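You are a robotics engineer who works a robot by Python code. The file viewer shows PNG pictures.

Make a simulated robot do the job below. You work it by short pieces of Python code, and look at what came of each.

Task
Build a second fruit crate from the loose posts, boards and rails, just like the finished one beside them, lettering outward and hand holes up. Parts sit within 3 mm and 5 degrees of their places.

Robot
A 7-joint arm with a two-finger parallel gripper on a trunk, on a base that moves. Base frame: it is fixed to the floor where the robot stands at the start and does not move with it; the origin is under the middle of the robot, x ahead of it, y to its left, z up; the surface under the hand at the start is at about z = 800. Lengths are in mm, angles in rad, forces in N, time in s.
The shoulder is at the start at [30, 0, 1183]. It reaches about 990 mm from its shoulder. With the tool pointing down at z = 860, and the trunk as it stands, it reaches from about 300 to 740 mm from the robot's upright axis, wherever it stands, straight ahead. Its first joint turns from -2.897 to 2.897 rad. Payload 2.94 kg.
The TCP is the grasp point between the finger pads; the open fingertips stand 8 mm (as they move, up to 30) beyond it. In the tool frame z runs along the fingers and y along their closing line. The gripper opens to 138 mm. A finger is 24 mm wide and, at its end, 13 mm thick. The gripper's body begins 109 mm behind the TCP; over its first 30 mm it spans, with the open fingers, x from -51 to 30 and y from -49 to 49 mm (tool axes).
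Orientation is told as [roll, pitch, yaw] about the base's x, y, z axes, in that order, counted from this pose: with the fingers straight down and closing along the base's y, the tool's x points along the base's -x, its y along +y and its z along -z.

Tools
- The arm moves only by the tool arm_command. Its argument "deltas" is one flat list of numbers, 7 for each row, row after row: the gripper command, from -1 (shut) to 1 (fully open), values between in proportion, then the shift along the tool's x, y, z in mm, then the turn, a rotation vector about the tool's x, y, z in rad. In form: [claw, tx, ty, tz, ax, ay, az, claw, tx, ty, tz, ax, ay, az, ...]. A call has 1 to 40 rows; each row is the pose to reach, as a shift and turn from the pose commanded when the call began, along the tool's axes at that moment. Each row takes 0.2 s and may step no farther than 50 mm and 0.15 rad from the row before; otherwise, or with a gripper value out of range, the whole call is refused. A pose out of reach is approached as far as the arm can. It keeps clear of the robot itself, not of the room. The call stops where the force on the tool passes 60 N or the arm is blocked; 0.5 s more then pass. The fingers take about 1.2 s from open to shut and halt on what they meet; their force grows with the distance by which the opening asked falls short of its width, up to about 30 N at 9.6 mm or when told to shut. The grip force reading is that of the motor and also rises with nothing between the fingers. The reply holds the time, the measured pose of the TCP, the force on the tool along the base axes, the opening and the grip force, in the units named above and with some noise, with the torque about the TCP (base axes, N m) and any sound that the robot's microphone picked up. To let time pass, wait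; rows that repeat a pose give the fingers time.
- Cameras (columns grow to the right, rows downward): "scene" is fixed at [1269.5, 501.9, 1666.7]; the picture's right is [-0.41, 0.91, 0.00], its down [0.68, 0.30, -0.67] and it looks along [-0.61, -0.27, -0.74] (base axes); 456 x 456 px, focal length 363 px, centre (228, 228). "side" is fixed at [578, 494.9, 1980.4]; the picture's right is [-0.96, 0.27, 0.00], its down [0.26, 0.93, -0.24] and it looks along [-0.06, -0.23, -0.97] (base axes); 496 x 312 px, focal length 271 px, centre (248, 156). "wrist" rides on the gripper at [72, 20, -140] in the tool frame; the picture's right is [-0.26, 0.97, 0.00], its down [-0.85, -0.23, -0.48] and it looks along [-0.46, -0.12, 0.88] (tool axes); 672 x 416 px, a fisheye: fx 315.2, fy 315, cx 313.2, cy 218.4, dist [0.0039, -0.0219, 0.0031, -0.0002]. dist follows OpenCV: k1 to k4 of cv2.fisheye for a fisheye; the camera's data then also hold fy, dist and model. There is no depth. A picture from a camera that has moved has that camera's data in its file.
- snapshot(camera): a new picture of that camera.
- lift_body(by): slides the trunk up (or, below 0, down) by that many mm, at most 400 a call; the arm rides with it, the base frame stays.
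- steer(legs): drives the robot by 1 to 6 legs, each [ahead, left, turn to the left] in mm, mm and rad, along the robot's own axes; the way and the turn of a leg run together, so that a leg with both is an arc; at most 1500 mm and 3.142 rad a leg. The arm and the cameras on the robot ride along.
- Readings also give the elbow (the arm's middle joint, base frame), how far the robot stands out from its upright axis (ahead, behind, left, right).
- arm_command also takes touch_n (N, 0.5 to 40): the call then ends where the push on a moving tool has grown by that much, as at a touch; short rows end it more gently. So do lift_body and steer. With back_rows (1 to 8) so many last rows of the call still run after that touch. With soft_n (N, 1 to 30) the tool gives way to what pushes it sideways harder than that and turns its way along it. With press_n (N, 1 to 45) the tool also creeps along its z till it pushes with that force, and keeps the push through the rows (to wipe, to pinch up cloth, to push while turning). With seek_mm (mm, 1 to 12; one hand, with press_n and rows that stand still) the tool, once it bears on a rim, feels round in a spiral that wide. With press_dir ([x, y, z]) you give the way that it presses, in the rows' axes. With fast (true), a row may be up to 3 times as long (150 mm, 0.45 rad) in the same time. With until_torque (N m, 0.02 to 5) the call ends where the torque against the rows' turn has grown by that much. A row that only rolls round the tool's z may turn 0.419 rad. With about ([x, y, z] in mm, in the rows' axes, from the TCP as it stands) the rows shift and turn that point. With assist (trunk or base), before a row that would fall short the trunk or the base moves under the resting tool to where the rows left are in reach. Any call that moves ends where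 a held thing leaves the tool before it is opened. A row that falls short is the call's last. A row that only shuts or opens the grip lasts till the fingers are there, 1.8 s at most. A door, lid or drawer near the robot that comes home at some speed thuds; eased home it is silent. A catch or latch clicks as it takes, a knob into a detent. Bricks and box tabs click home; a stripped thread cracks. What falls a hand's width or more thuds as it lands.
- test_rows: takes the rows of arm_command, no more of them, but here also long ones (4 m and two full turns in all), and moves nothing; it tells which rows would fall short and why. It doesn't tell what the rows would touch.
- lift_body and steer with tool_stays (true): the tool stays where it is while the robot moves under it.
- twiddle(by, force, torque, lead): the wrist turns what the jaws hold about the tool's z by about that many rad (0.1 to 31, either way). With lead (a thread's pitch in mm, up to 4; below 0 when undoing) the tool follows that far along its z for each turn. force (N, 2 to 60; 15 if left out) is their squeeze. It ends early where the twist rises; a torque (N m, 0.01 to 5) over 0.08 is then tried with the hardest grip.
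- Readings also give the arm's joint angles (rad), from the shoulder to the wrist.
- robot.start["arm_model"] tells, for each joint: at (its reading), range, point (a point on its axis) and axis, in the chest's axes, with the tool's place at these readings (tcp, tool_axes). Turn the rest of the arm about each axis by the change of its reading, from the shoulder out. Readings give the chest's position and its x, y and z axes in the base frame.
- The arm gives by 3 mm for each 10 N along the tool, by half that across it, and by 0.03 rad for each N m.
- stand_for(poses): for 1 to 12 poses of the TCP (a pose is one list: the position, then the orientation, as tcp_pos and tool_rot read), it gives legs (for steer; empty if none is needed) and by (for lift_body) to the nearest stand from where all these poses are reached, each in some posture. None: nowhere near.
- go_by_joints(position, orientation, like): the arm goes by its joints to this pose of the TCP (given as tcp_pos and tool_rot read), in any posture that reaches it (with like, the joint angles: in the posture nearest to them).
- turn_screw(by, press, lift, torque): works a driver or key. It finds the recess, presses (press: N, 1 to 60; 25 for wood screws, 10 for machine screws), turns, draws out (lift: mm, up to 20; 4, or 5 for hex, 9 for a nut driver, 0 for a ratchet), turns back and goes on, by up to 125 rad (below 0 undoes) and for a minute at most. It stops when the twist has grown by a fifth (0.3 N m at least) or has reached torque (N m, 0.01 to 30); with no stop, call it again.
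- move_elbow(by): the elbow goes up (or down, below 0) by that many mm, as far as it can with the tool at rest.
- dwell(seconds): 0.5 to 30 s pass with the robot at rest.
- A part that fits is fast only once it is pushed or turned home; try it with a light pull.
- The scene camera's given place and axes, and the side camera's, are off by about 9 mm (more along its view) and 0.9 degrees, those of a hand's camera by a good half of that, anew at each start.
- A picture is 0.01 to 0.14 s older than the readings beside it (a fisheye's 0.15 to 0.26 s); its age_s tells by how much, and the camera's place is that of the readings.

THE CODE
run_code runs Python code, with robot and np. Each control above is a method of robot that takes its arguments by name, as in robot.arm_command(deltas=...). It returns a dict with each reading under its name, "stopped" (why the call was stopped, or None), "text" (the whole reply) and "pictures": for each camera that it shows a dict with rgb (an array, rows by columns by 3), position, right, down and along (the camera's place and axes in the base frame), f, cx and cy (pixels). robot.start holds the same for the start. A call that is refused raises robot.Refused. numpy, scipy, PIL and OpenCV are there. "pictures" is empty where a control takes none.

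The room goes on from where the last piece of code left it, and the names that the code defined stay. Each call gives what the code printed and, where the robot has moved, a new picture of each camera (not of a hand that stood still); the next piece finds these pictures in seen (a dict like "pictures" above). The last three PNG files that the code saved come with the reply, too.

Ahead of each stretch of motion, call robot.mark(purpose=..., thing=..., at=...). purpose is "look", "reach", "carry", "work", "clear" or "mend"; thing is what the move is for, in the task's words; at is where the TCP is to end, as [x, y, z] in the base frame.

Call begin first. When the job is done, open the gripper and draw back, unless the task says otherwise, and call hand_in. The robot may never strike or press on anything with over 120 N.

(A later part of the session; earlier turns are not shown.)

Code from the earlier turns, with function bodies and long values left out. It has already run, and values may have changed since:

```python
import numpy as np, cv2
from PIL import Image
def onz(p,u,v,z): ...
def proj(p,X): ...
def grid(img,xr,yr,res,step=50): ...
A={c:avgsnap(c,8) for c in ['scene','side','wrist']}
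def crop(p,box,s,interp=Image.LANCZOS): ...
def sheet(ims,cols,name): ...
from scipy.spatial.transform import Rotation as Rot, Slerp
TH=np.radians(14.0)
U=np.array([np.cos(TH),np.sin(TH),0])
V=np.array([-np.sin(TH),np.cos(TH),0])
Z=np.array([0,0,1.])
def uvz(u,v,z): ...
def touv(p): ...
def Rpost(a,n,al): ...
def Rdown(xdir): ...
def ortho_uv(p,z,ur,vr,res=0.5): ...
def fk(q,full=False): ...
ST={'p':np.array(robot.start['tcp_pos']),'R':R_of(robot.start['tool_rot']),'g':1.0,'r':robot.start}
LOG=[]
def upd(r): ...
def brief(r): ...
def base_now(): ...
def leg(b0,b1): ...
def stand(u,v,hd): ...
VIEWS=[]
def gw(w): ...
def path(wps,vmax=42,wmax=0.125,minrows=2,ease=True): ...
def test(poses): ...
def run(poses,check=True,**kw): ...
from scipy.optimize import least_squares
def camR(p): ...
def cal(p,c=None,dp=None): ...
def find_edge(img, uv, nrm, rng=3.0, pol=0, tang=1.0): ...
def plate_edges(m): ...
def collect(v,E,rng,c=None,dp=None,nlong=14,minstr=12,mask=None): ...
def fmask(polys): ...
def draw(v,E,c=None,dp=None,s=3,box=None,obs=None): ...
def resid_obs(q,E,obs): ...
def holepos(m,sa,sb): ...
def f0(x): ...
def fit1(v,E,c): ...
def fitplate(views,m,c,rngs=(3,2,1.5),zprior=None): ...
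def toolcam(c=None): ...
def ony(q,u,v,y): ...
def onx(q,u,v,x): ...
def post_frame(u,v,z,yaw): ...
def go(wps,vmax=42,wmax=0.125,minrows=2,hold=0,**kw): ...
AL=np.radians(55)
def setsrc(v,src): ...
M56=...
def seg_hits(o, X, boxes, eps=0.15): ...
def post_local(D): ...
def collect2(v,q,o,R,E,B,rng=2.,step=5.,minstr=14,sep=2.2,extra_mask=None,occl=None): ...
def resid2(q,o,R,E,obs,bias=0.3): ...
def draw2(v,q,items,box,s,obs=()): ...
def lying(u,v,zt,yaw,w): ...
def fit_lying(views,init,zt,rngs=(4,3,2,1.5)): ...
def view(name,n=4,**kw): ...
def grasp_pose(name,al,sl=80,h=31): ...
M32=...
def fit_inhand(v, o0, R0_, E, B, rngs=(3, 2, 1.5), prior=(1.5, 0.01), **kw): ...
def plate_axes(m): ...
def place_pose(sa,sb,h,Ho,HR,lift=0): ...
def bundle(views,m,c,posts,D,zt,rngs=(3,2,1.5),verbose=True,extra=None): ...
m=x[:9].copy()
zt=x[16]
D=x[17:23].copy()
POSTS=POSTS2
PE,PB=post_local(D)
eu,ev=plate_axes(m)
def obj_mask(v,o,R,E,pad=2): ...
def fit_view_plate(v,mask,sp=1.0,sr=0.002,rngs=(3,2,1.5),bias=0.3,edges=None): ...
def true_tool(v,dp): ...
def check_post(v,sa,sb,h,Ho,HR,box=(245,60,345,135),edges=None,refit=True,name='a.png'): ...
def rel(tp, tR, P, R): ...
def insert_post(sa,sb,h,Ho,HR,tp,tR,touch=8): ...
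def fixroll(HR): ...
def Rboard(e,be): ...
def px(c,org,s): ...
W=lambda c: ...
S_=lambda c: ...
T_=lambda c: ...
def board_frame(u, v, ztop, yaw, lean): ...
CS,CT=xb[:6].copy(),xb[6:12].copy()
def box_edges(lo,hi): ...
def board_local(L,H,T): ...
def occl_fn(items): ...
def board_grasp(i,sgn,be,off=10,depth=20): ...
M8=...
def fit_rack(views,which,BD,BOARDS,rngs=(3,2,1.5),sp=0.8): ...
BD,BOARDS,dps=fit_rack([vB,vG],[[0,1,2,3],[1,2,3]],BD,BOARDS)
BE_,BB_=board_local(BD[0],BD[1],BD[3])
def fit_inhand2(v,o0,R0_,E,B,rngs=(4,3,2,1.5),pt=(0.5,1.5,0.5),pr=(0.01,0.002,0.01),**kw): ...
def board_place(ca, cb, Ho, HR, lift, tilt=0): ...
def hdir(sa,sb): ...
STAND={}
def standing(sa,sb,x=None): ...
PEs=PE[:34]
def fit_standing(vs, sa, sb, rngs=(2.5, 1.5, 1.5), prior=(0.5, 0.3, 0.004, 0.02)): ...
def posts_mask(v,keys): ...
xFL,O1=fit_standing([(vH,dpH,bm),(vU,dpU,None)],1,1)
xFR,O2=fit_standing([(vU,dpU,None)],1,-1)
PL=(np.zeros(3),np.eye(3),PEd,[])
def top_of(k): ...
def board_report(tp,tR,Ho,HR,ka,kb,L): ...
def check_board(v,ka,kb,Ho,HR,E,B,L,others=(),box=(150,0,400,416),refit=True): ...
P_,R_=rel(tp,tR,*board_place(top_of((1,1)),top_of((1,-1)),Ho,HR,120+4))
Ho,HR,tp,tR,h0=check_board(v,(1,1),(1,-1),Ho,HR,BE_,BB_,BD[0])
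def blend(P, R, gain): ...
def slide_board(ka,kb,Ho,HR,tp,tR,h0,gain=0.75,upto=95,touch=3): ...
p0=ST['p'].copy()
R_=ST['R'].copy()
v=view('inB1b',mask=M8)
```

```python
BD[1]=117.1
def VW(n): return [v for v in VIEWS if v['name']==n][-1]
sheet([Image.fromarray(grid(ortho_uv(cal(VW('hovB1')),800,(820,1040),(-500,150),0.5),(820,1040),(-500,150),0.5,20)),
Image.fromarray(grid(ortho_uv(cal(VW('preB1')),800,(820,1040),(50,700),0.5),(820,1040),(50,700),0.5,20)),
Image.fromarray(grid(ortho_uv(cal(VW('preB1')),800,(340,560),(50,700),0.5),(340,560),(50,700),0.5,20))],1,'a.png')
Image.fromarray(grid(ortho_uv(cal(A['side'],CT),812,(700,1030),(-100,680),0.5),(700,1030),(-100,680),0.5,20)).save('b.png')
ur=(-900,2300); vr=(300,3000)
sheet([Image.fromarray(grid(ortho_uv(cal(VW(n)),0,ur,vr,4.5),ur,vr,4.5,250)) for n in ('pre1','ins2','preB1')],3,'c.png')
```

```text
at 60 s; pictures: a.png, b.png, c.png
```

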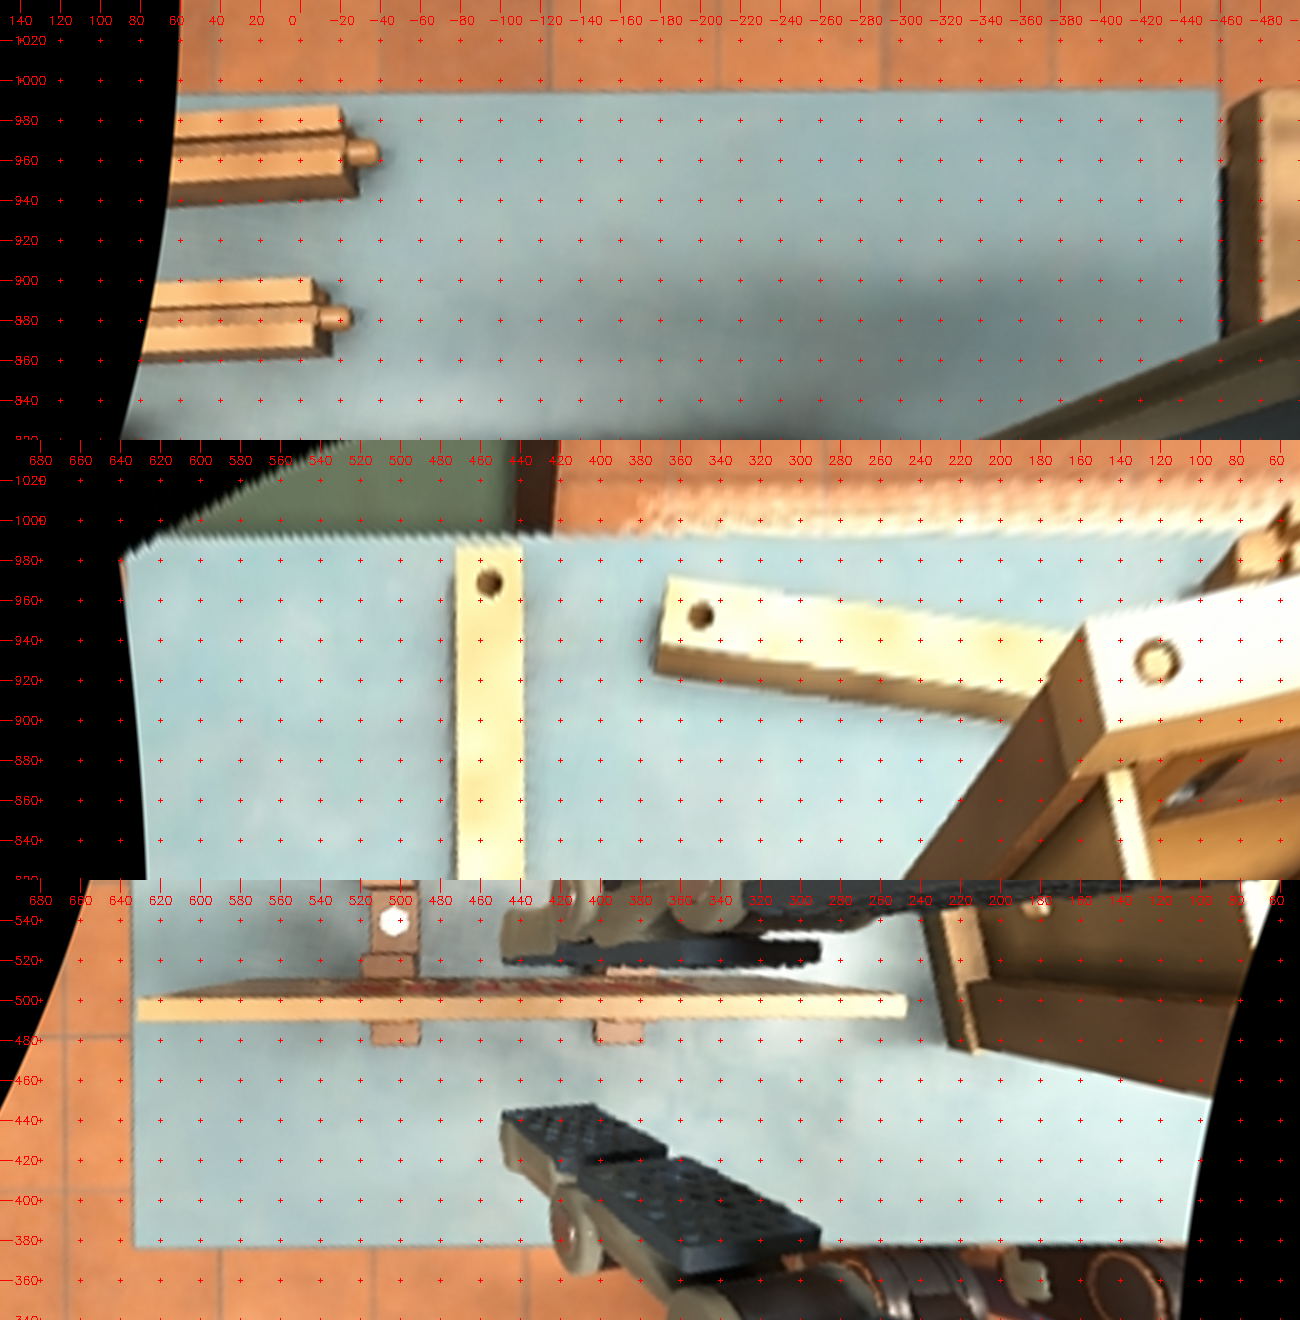

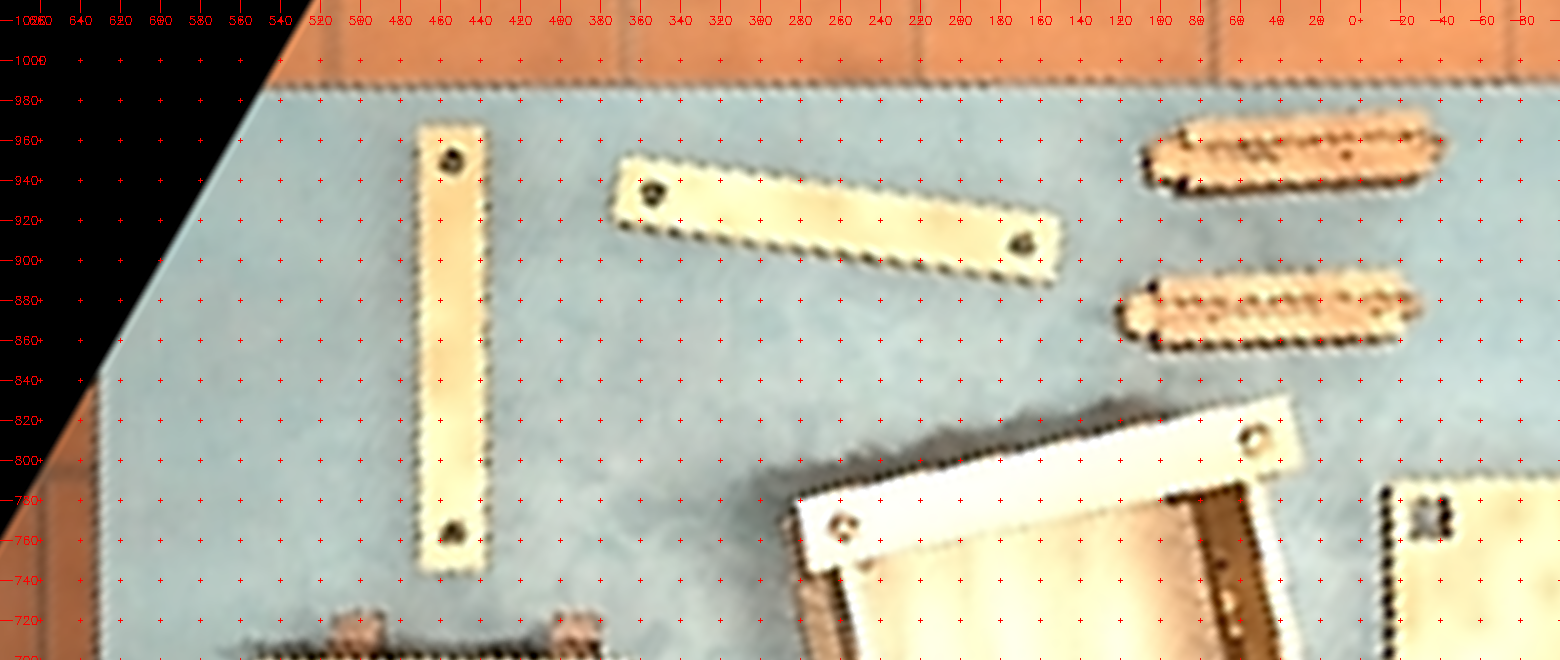

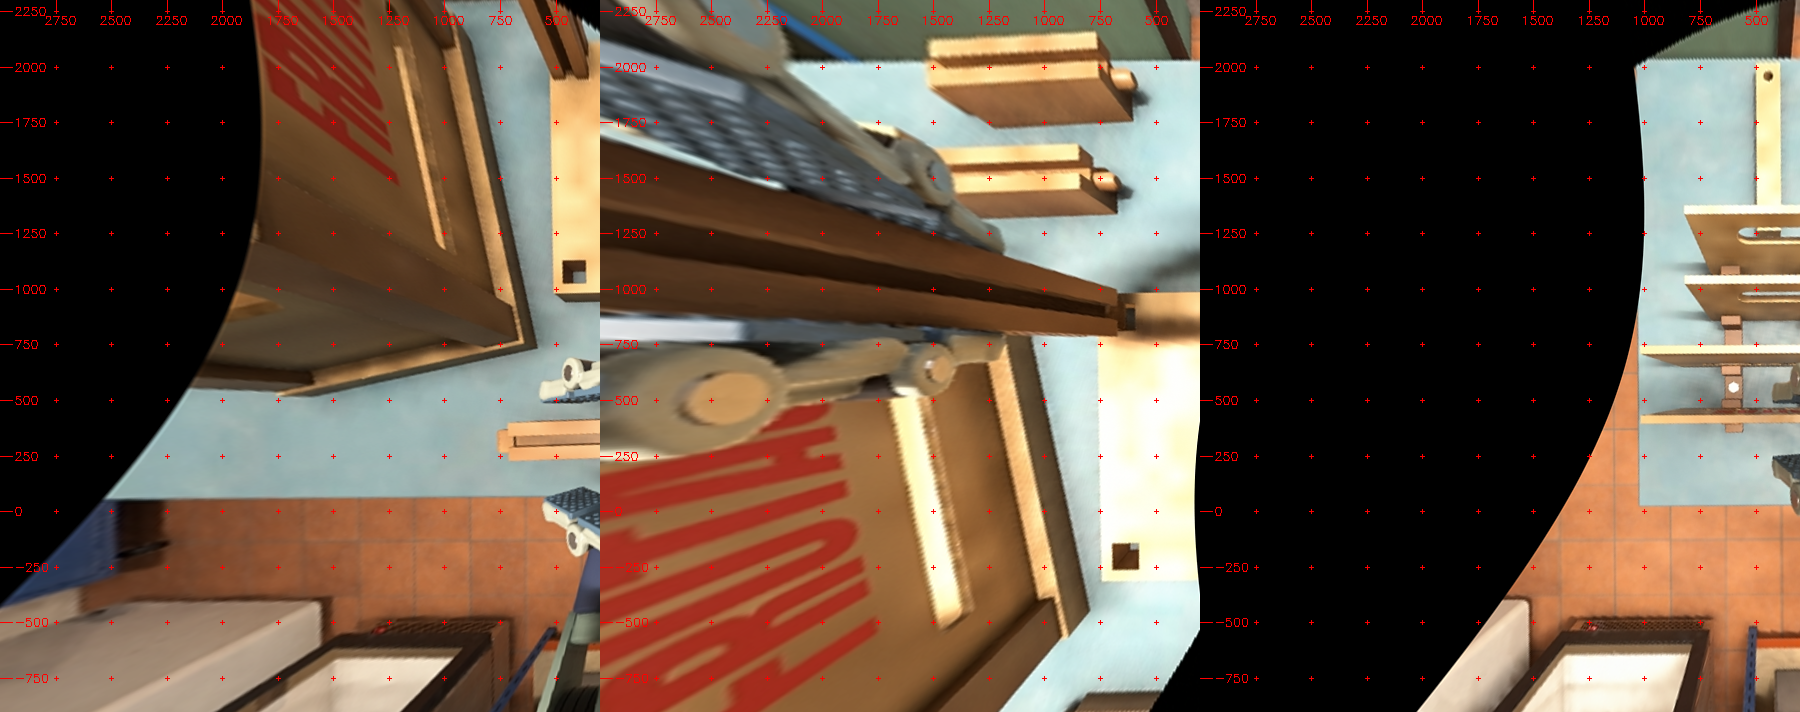

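```python
Rc=ST['R'].copy(); p0=ST['p'].copy()
robot.mark(purpose='clear',thing='far long board',at=[float(t) for t in p0+Z*75])
ps=[(p0,Rc,gw(30))]; ST['g']=gw(30)
ps+=path([(p0+Z*75,Rc,gw(30))],vmax=35,ease=False)
run(ps)
POSTS['p3']=np.array([873.5,104,-1.54]); POSTS['p4']=np.array([952,91,-1.525])
Pg,Rg,_,_=grasp_pose('p3',AL)
robot.mark(purpose='reach',thing='third post, from the far side of the table',at=[float(t) for t in Pg])
ps=path([(uvz(620,-165,1050),Rdown(-U),gw(44)),(uvz(480,-170,1040),Rpost(V,Z,AL),gw(56))],wmax=0.14)
run(ps)
v=view('trav',mask=M56)
b=base_now(); q=np.pi/2
pts=[stand(27,633,TH),stand(377,983,TH-q),stand(994,983,TH-q),stand(1344,633,TH-2*q)]
legs=[]; b0=b
for p in pts: legs.append(leg(b0,p)); b0=p
print(np.round(legs,2))
r=upd(robot.steer(legs=legs)); brief(r); print(base_now()[2]-TH)
v=view('corner',mask=M56)
```

```text
t 61.6 stop None uv [ 772.8 -158.6  989.3] rot [0.01, 0.31, -1.311] F [-0.9, 1.0, -0.2] T [0.0, 0.03, 0.0] w 29.7 ff 0.1 q [0.243, 1.101, 0.044, 0.798, 0.276, 1.316, 1.258] chest [  78.7  -91.8 1196.9]
   err [ 1.36 -1.99  0.5 ] [-0.0019 -0.0005 -0.    ] rows 4
t 67.6 stop None uv [ 478.2 -168.7 1040.2] rot [-0.007, 0.952, 1.811] F [-0.3, 1.0, 0.4] T [-0.02, -0.05, 0.01] w 55.2 ff 0.0 q [-0.126, 0.529, 0.276, 2.155, -1.054, 1.281, -0.407] chest [  78.6  -91.8 1197. ]
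   err [-1.81  1.3   0.2 ] [ 0.0087 -0.002   0.0016] rows 27
[[-50.58 724.92  -0.  ]
 [ -0.   549.78  -1.57]
 [ -0.   617.     0.  ]
 [  0.   549.78  -1.57]]
t 89.6 stop None uv [ 943.9  714.9 1039.2] rot [-0.004, 0.951, -1.355] F [1.0, 0.1, 0.4] T [-0.02, 0.0, 0.01] w 55.2 ff 0.1 q [-0.124, 0.529, 0.276, 2.154, -1.054, 1.281, -0.408] chest [1340.9  625.8 1195.2]
  > cut short: leg 2, 4
-3.1627901488158505
at 90 s; pictures: scene, wrist, side
```

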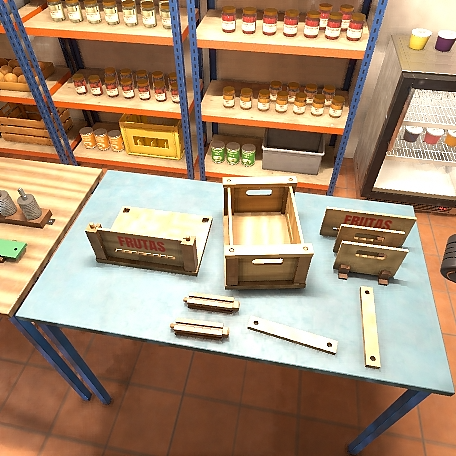

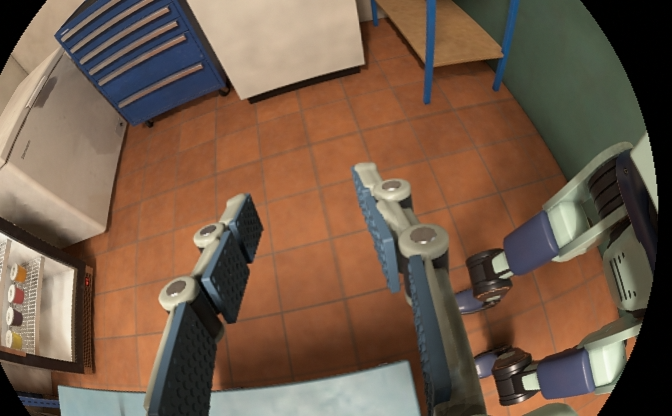

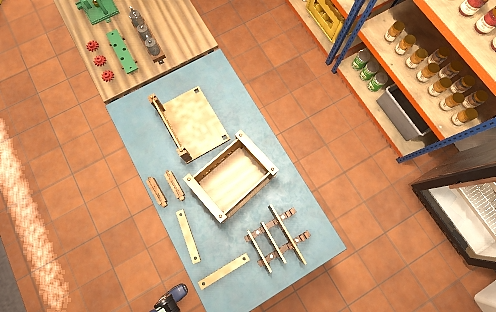

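```python
print(LOG[-1]['text'])
def goto(u,v,hd,**kw):
    b=base_now(); hd=b[2]+(hd-b[2]+np.pi)%(2*np.pi)-np.pi
    L=leg(b,stand(u,v,hd)); print(np.round(L,3)); r=upd(robot.steer(legs=[L],**kw)); brief(r); return r
goto(1292,-100,TH-np.pi)
v=view('F1',mask=M56)
```

```text
t: 89.6
tcp_pos: [742.9, 922.0, 1039.2]
tool_rot: [-0.004, 0.951, -1.355]
ft_force: [1.0, 0.1, 0.4]
ft_torque: [-0.02, 0.0, 0.01]
width: 55.2
finger_force: 0.1
joint angles: [-0.124, 0.529, 0.276, 2.154, -1.054, 1.281, -0.408]
elbow: [925.1, 844.7, 1489.5]
trunk travel left (down, up): [-416.0, 37.0]
robot x, y, heading: [1147.7, 930.8, -2.917]
stands out: [451.0, 283.0, 283.0, 283.0]
chest position: [1149.7, 931.6, 1195.2]
chest axes: [[-0.9752, -0.2213, 0.0], [0.2213, -0.9752, -0.0003], [0.0001, -0.0003, 1.0]]
cut short: leg 2, 4
[ 41.229 726.281   0.021]
t 96.3 stop None uv [ 892.2  -13.6 1039.8] rot [-0.005, 0.951, -1.333] F [-0.2, 0.0, -0.7] T [-0.02, 0.0, 0.04] w 55.2 ff 0.1 q [-0.126, 0.531, 0.276, 2.154, -1.054, 1.283, -0.407] chest [1292.6  -93.4 1195.9]
at 96 s; pictures: scene, wrist, side
```

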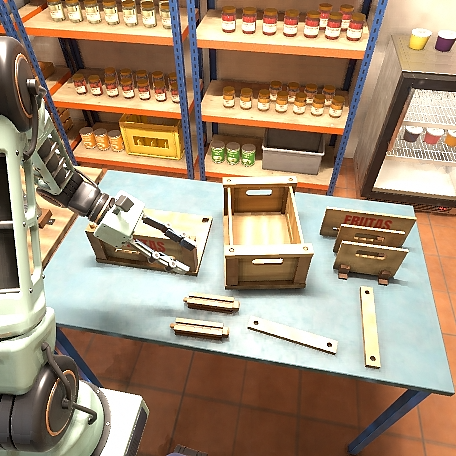

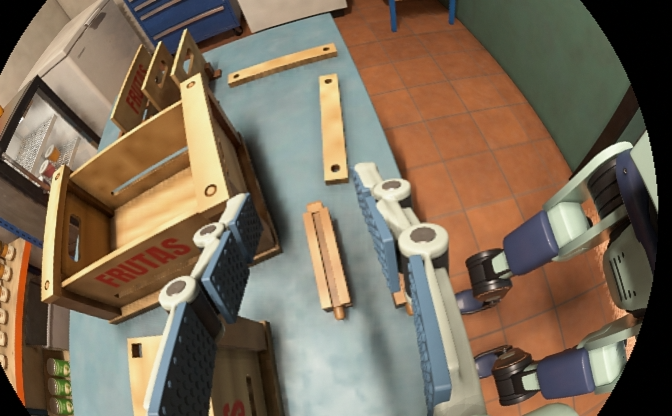

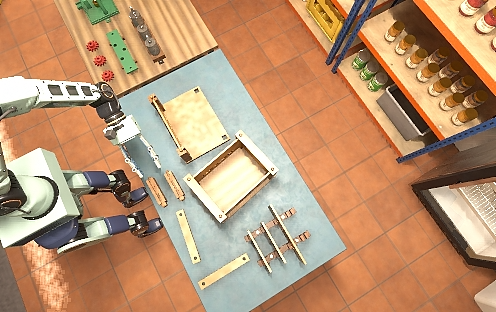

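```python
v=VIEWS[-1]
xx,OB=fit_lying([v],POSTS['p3'],zt,rngs=(3,2,1.5)); POSTS['p3']=xx
draw2(v,cal(v),[(*lying(xx[0],xx[1],zt,xx[2],D[1]),PE,PB),PL,(*lying(*POSTS['p4'][:2],zt,POSTS['p4'][2],D[1]),PE,PB)],(100,170,440,416),4,OB[0]).save('a.png')
for uv in [(210,190),(192,85),(59,177),(48,285)]: print(touv(onz(cal(v),*uv,950)).round(1))
for uv in [(282,252),(113,323)]: print(touv(onz(cal(v),*uv,802)).round(1))
Pg,Rg,o3,R3=grasp_pose('p3',AL,h=31.5); print(touv(Pg))
print(test([(Pg+Z*60,Rg,0),(Pg,Rg,0)]))
```

```text
lying [872.635 105.399  -1.535] n 44 rms 0.27
[794.9  88.3 950. ]
[758.7 267.4 950. ]
[503.3 209.7 950. ]
[538.   31.2 950. ]
[817.5  72.5 802. ]
[516.9  11.7 802. ]
[875.53532105  25.45172023 831.14471804]
every row is in reach
at 96 s; pictures: scene, wrist, side, a.png
```

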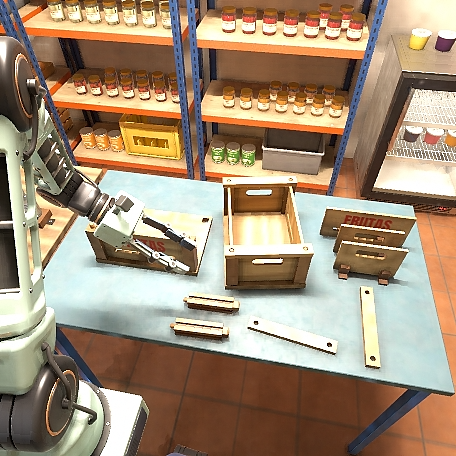

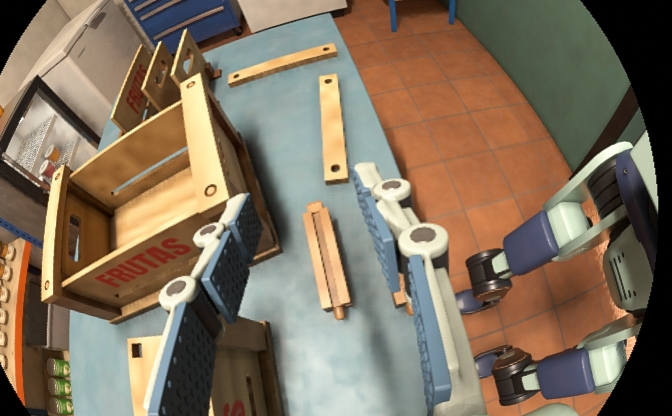

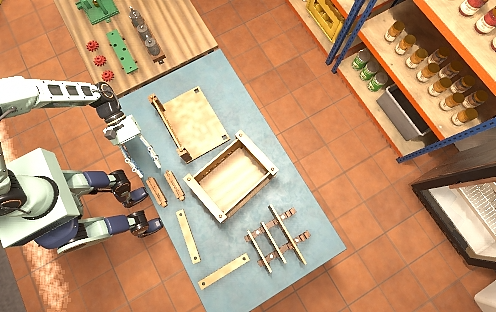

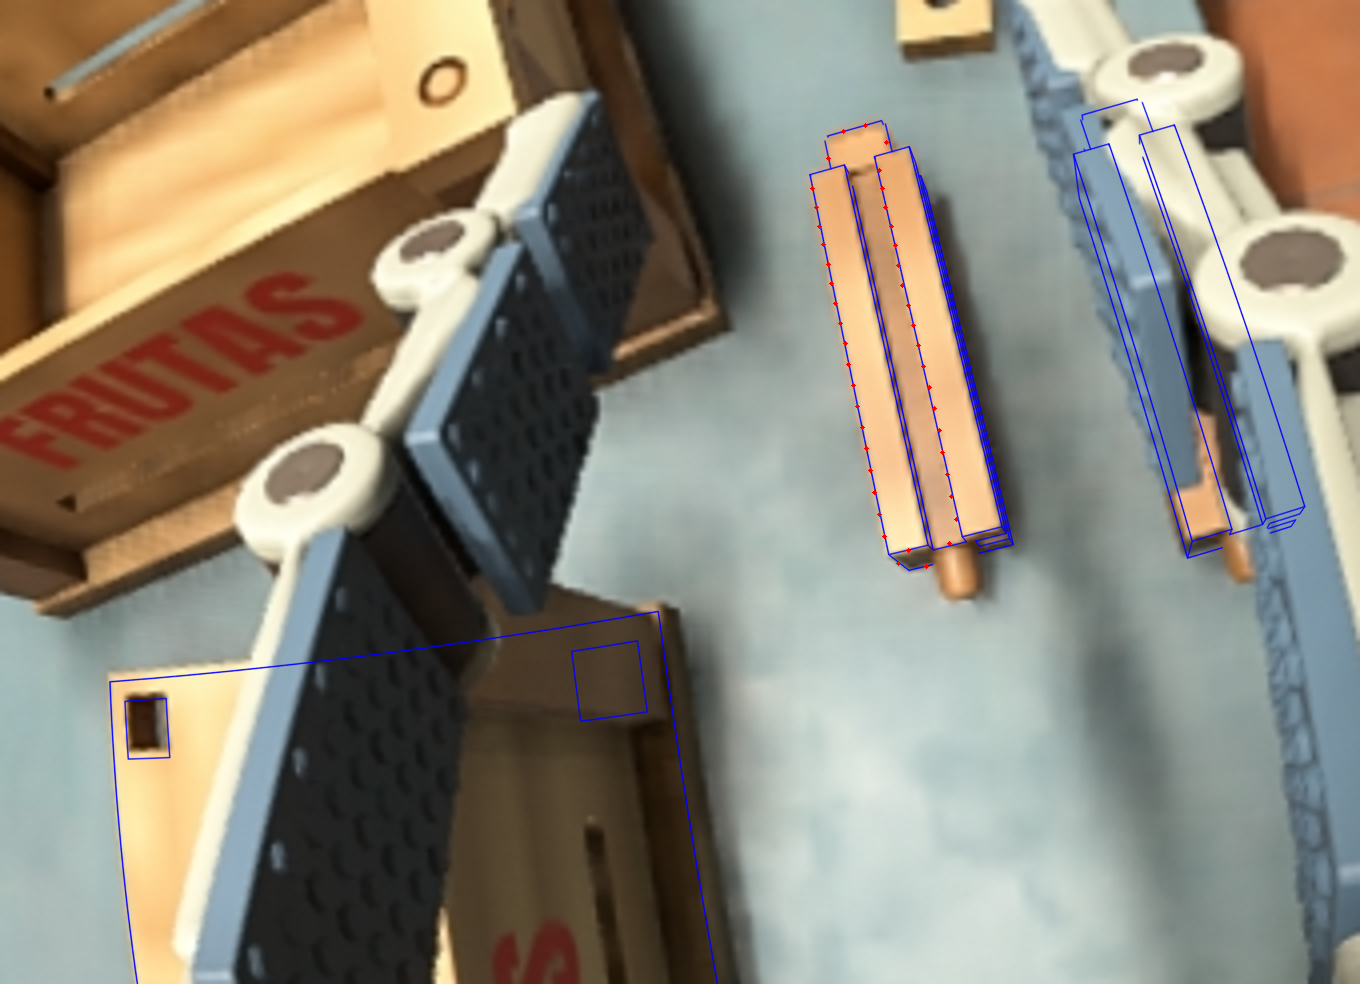

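```python
def pick_post(name,al,sl=80,pre=None,w=54):
    Pg,Rg,o,R=grasp_pose(name,al,sl,h=30*np.cos(al)+12*np.sin(al)+4.5)
    robot.mark(purpose='reach',thing='loose post',at=[float(t) for t in Pg])
    go((pre or [])+[(Pg+Z*55+R[:,0]*12,Rg,gw(w))],wmax=0.14,hold=2)
    v=view('pre_'+name,mask=M56)
    xx,OB=fit_lying([v],POSTS[name],zt,rngs=(4,3,2,1.5))
    draw2(v,cal(v),[(*lying(xx[0],xx[1],zt,xx[2],D[1]),PE,PB)],(200,100,450,360),4,OB[0]).save('a.png')
    assert np.abs(xx[:2]-POSTS[name][:2]).max()<5 and len(OB[0])>50
    POSTS[name]=xx
    Pg,Rg,o,R=grasp_pose(name,al,sl,h=30*np.cos(al)+12*np.sin(al)+4.5)
    ps=path([(Pg+Z*25,Rg,gw(w)),(Pg,Rg,gw(w))],vmax=25)+[(Pg,Rg,gw(w)),(Pg,Rg,-1),(Pg,Rg,-1)]
    run(ps)
    v=view('grip_'+name,mask=M32)
    Ho,HR,ob=fit_inhand(v,v['tR'].T@(o-v['tp']),v['tR'].T@R,PE,PB,rngs=(4,3,2,1.5),prior=(1.5,0.003)); print(Ho.round(2),HR.round(4))
    draw2(v,cal(v),[(v['tp']+v['tR']@Ho,v['tR']@HR,PE,PB)],(235,70,385,350),3,ob).save('b.png')
    return Ho,HR
Ho,HR=pick_post('p3',AL)
```

```text
t 98.0 stop None uv [874.5  12.4 884.9] rot [0.005, 0.962, -1.29] F [0.1, 0.1, -0.1] T [0.01, 0.01, 0.0] w 53.9 ff 0.1 q [-0.164, 0.948, 0.145, 2.051, -1.295, 1.115, -0.136] chest [1292.8  -93.8 1195.9]
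  > mean force: [-0.2, -0.23, -0.25]
   err [-1.49 -1.05 -1.28] [ 0.0028 -0.0022 -0.0039] rows 8
lying [872.162 102.983  -1.536] n 79 rms 0.26
t 100.7 stop None uv [875.   23.  831.3] rot [-0.007, 0.959, -1.296] F [-1.2, 0.5, 0.8] T [-0.02, 0.0, 0.02] w 32.1 ff 29.7 q [-0.159, 1.086, 0.119, 1.99, -1.367, 1.073, -0.052] chest [1293.1  -93.9 1195.3]
  > mean force: [-0.18, -0.01, 0.16]
   err [ 0.01 -0.02  0.12] [-0.002   0.0036  0.0014] rows 8
inhand d [-0.5124  1.8483  0.3767 -0.0415  0.0023  0.0078] sd [0.1427 0.0899 0.167  0.0044 0.0008 0.0026] n 183 rms 0.4
[32.52  2.01 74.95] [[-0.568   0.8223  0.0352]
 [-0.0039 -0.0455  0.999 ]
 [-0.823  -0.5673 -0.029 ]]
at 101 s; pictures: scene, wrist, side, a.png, b.png
```

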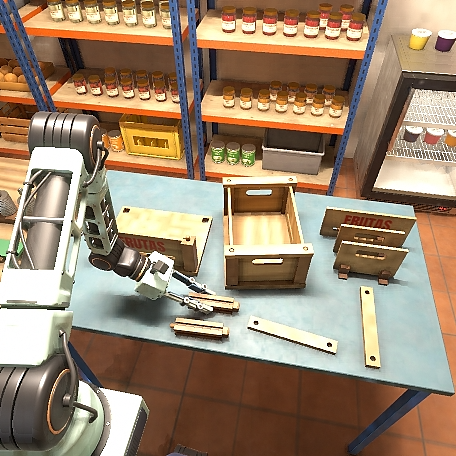

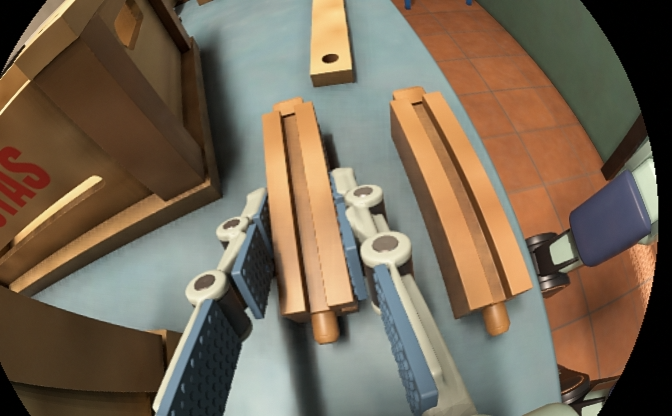

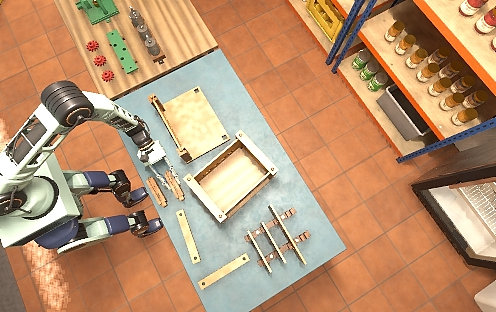

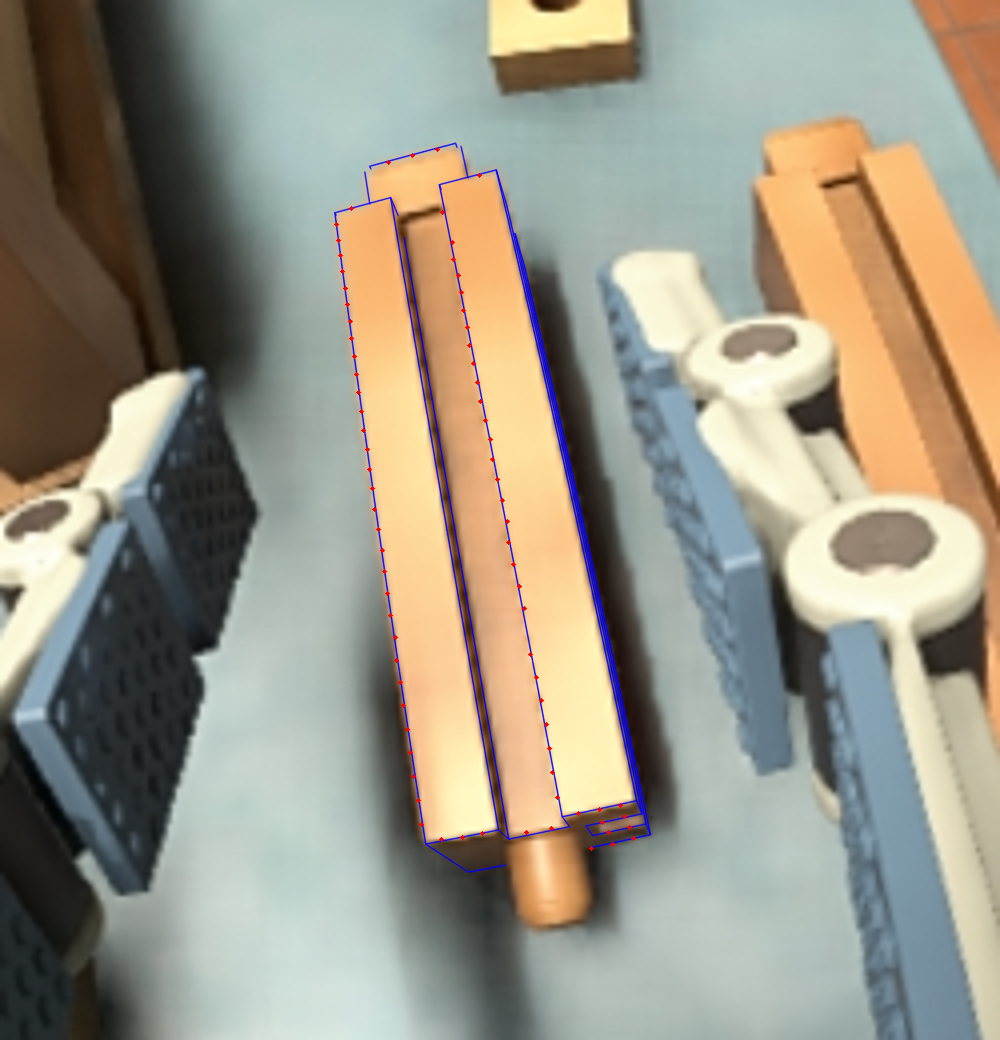

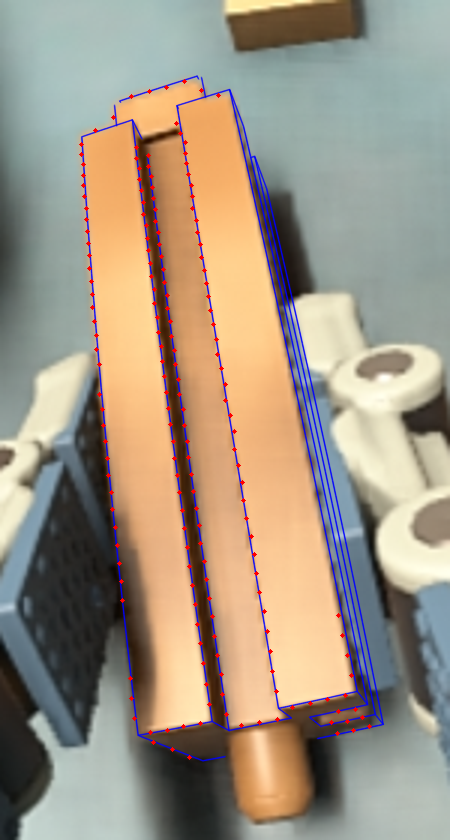

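```python
D[3]=8.0; PE,PB=post_local(D); PEs=PE[:34]
def setroll(HR,roll=-0.004):
    a=HR[:,0]; s=np.array([0,1.,0]); s=s-a*(a@s); s/=np.linalg.norm(s)
    R=np.stack([a,np.cross(a,s),s],1); return R@Rot.from_rotvec([roll,0,0]).as_matrix()
fixroll=lambda HR:HR
def fit_inhand(v,o0,R0_,E,B,rngs=(3,2,1.5),prior=(1.5,0.01),**kw):
    q=cal(v); x=np.zeros(5); R0_=setroll(R0_)
    def rot(x): return R0_@Rot.from_rotvec([0,x[3],x[4]]).as_matrix()
    def pose(x): return v['tp']+v['tR']@(o0+x[:3]),v['tR']@rot(x)
    for rng in rngs:
        ob=collect2(v,q,*pose(x),E,B,rng,**kw)
        s=least_squares(lambda x:np.r_[resid2(q,*pose(x),E,ob,0.2)/0.3,x[:3]/prior[0],x[3:]/prior[1]],x,loss='soft_l1',x_scale='jac'); x=s.x
    print('inhand d',x.round(4),'n',len(ob),'rms',(np.sqrt(np.mean(s.fun[:len(ob)]**2))*.3).round(2))
    return o0+x[:3],rot(x),ob
v=VIEWS[-1]
o3,R3=lying(*POSTS['p3'][:2],zt,POSTS['p3'][2],D[1])
Ho,HR,ob=fit_inhand(v,Ho-[0,0.7,0],v['tR'].T@R3,PE,PB,prior=(1.5,0.003)); print(Ho.round(2),HR.round(4))
POSTS['p4'],_=fit_lying([v],POSTS['p4']+[-1,-1,0],zt)
Pp,Rp=place_pose(-1,-1,ev,Ho,HR,lift=15.5+6); print(touv(Pp))
Rm=Slerp([0,1],Rot.from_matrix([ST['R'],Rp])); RM=lambda t:Rm(t).as_matrix()
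wps=[(ST['p']+Z*45-V*4,ST['R'],-1),(uvz(860,-60,1005),RM(0.15),-1),(uvz(740,-185,1055),RM(0.5),-1),(Pp+Z*45+U*12+V*8,RM(0.97),-1),(Pp,Rp,-1)]
ps=path(wps,vmax=44,wmax=0.135)
for P,R,g in ps: print(touv(P).round(),touv(P+R@(Ho-HR[:,0]*16)).round(),touv(P+R@(Ho+HR[:,0]*135)).round())
print(len(ps),test(ps))
```

```text
inhand d [-0.1593 -0.0029  0.4654  0.002   0.0028] n 170 rms 0.6
[32.36  1.31 75.42] [[-0.5721  0.8202  0.0013]
 [-0.0034 -0.004   1.    ]
 [-0.8202 -0.5721 -0.0051]]
lying [948.632  90.082  -1.519] n 271 rms 0.41
[ 587.01028182 -287.15563729  918.89088146]
[875.  22. 848.] [873. 119. 831.] [878. -32. 832.]
[875.  18. 880.] [873. 115. 863.] [878. -36. 864.]
[873.   5. 920.] [871. 100. 897.] [876. -50. 908.]
[869. -17. 960.] [867.  76. 930.] [872. -74. 951.]
[864. -44. 992.] [862.  47. 956.] [ 866. -101.  986.]
[ 856.  -71. 1012.] [854.  17. 969.] [ 859. -128. 1012.]
[ 835. -100. 1028.] [833. -19. 974.] [ 837. -157. 1035.]
[ 804. -131. 1042.] [802. -57. 978.] [ 806. -187. 1056.]
[ 770. -161. 1052.] [769. -95. 979.] [ 772. -214. 1072.]
[ 740. -185. 1055.] [ 739. -129.  975.] [ 742. -235. 1082.]
[ 713. -206. 1051.] [ 713. -160.  965.] [ 715. -252. 1084.]
[ 686. -225. 1041.] [ 686. -190.  950.] [ 688. -267. 1080.]
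[ 659. -242. 1026.] [ 659. -220.  931.] [ 660. -279. 1070.]
[ 634. -258. 1007.] [ 634. -247.  910.] [ 635. -289. 1055.]
[ 613. -270.  984.] [ 614. -272.  887.] [ 614. -295. 1036.]
[ 597. -280.  960.] [ 598. -293.  863.] [ 598. -299. 1014.]
[ 590. -285.  932.] [ 591. -301.  836.] [ 591. -303.  987.]
[ 587. -287.  919.] [ 588. -304.  823.] [ 588. -304.  974.]
18 every row is in reach
at 101 s; pictures: scene, wrist, side
```

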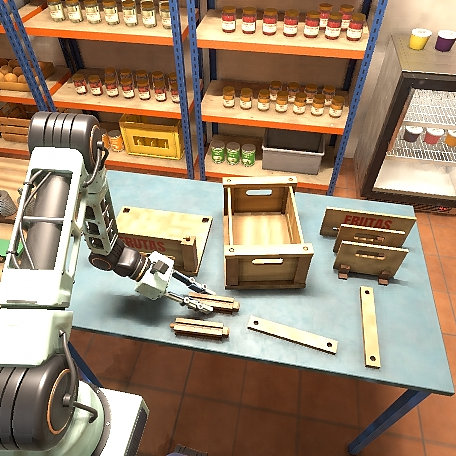

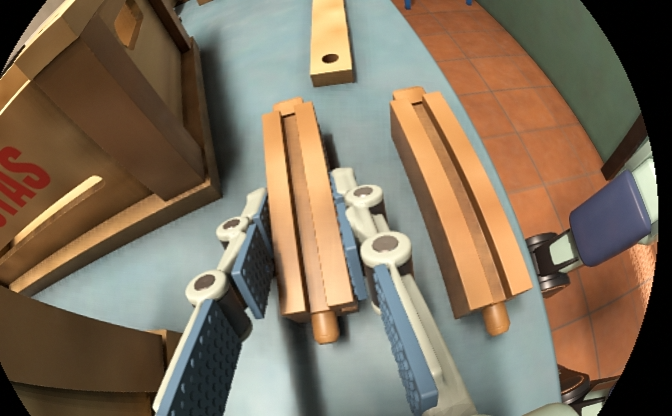

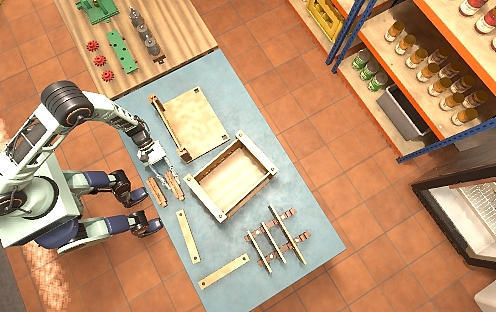

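```python
robot.mark(purpose='carry',thing='post to the near right hole of the base',at=[float(t) for t in Pp-Z*21.5])
run(ps+[ps[-1]]*2)
v=view('ins3',mask=M32)
farB=(*( (lambda o,R:(o,R))(*board_frame(*touv((top_of((1,1))+top_of((1,-1)))/2)[:2],m[2]+BD[1],m[3],0)) ),*board_local(BD[0],BD[1],BD[3]))
v['mask']=M32|posts_mask(v,list(STAND))|obj_mask(v,*farB[:3])
Ho,HR,tp,tR=check_post(v,-1,-1,ev,Ho,HR)
```

```text
t 104.8 stop None uv [ 586.7 -286.7  918.8] rot [-0.007, -0.608, -1.309] F [0.1, -0.4, -0.9] T [0.01, -0.03, 0.0] w 32.1 ff 30.1 q [0.234, 1.37, 0.817, 0.813, -0.213, 1.075, -1.499] chest [1291.7  -94.1 1196.3]
  > mean force: [-0.1, 0.17, -0.96]
   err [-0.35  0.41 -0.09] [0.0004 0.0025 0.0022] rows 20
inhand d [ 0.0924 -0.0421  0.1944  0.0031 -0.0025] n 158 rms 0.51
view dp [ 0.67 -0.37 -0.16] [-0.      0.0003  0.0012] sd [0.3939 0.6394 0.7214 0.0018 0.0016 0.0016] n 41 rms 0.14
tenon tip - hole (u,v,z) [0.25 0.13 5.52] turn needed [-0.0036  0.0004 -0.0034]
at 105 s; pictures: scene, wrist, side, a.png
```

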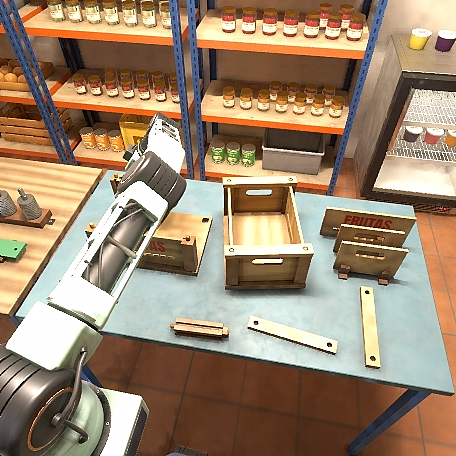

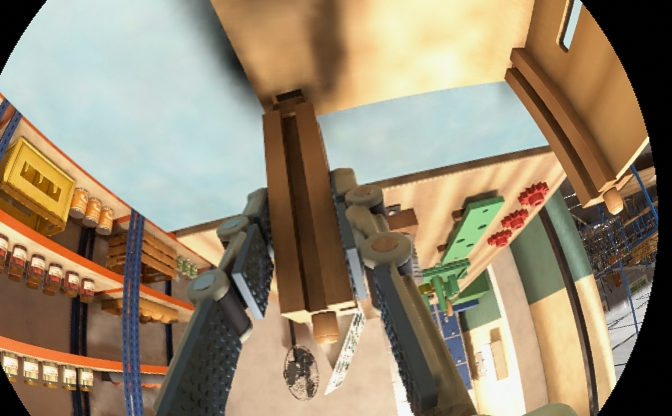

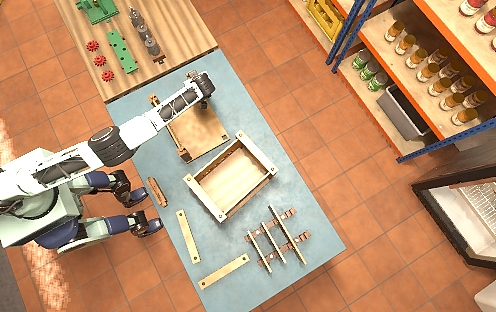

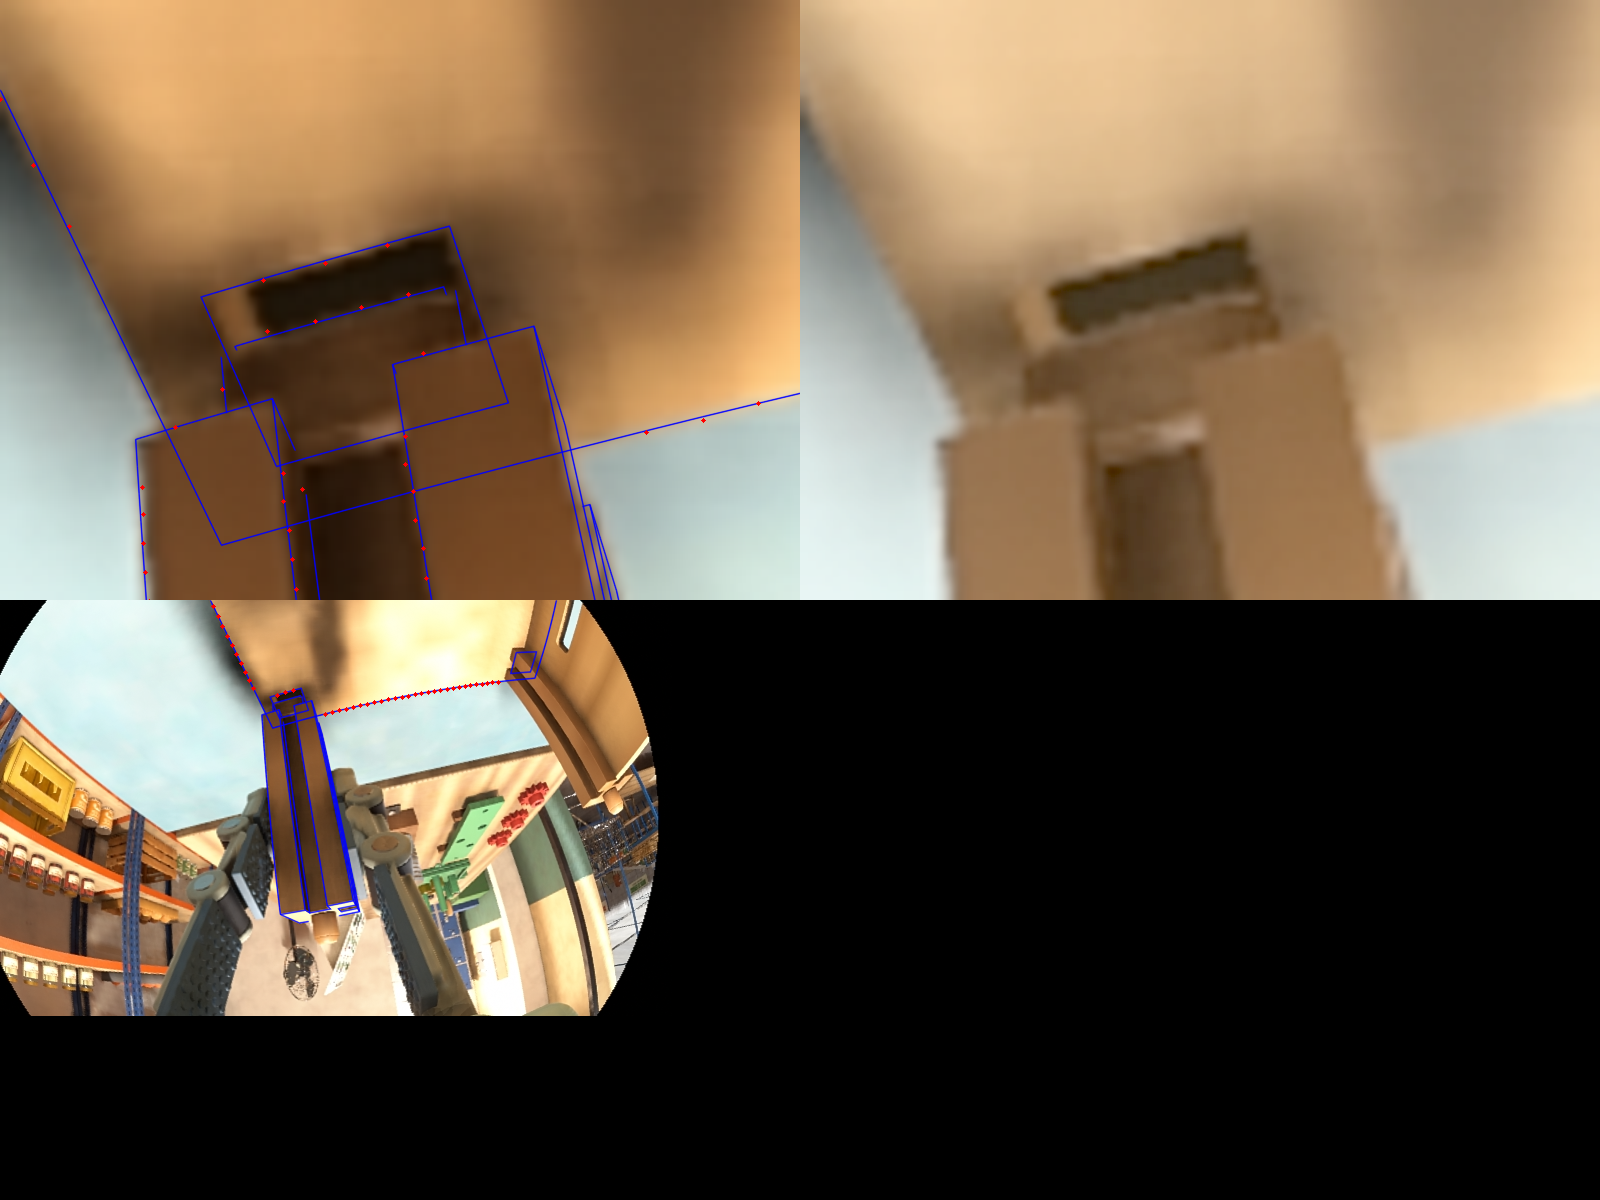

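```python
r=insert_post(-1,-1,ev,Ho,HR,tp,tR)
v=view('seat3'); v['mask']=M32|posts_mask(v,list(STAND))|obj_mask(v,*farB[:3])
_=check_post(v,-1,-1,ev,Ho,HR,edges=lambda k,t:k<4,refit=False)
```

```text
t 106.5 stop None uv [ 587.7 -287.7  897.5] rot [-0.007, -0.616, -1.313] F [1.3, 0.6, 2.8] T [-0.02, 0.03, 0.0] w 32.1 ff 29.4 q [0.23, 1.41, 0.812, 0.799, -0.213, 1.052, -1.518] chest [1293.5  -93.6 1196.1]
   err [ 1.14 -1.19  2.77] [-0.0042 -0.0016 -0.0006] rows 7
went down 21.3 of 21.0
view dp [-0.25  0.38 -0.37] [ 0.0007 -0.0008 -0.0012] sd [0.3713 0.8637 0.775  0.002  0.0017 0.0017] n 38 rms 0.12
tenon tip - hole (u,v,z) [  0.13  -0.74 -15.95] turn needed [0.004  0.0018 0.003 ]
at 106 s; pictures: scene, wrist, side, a.png
```

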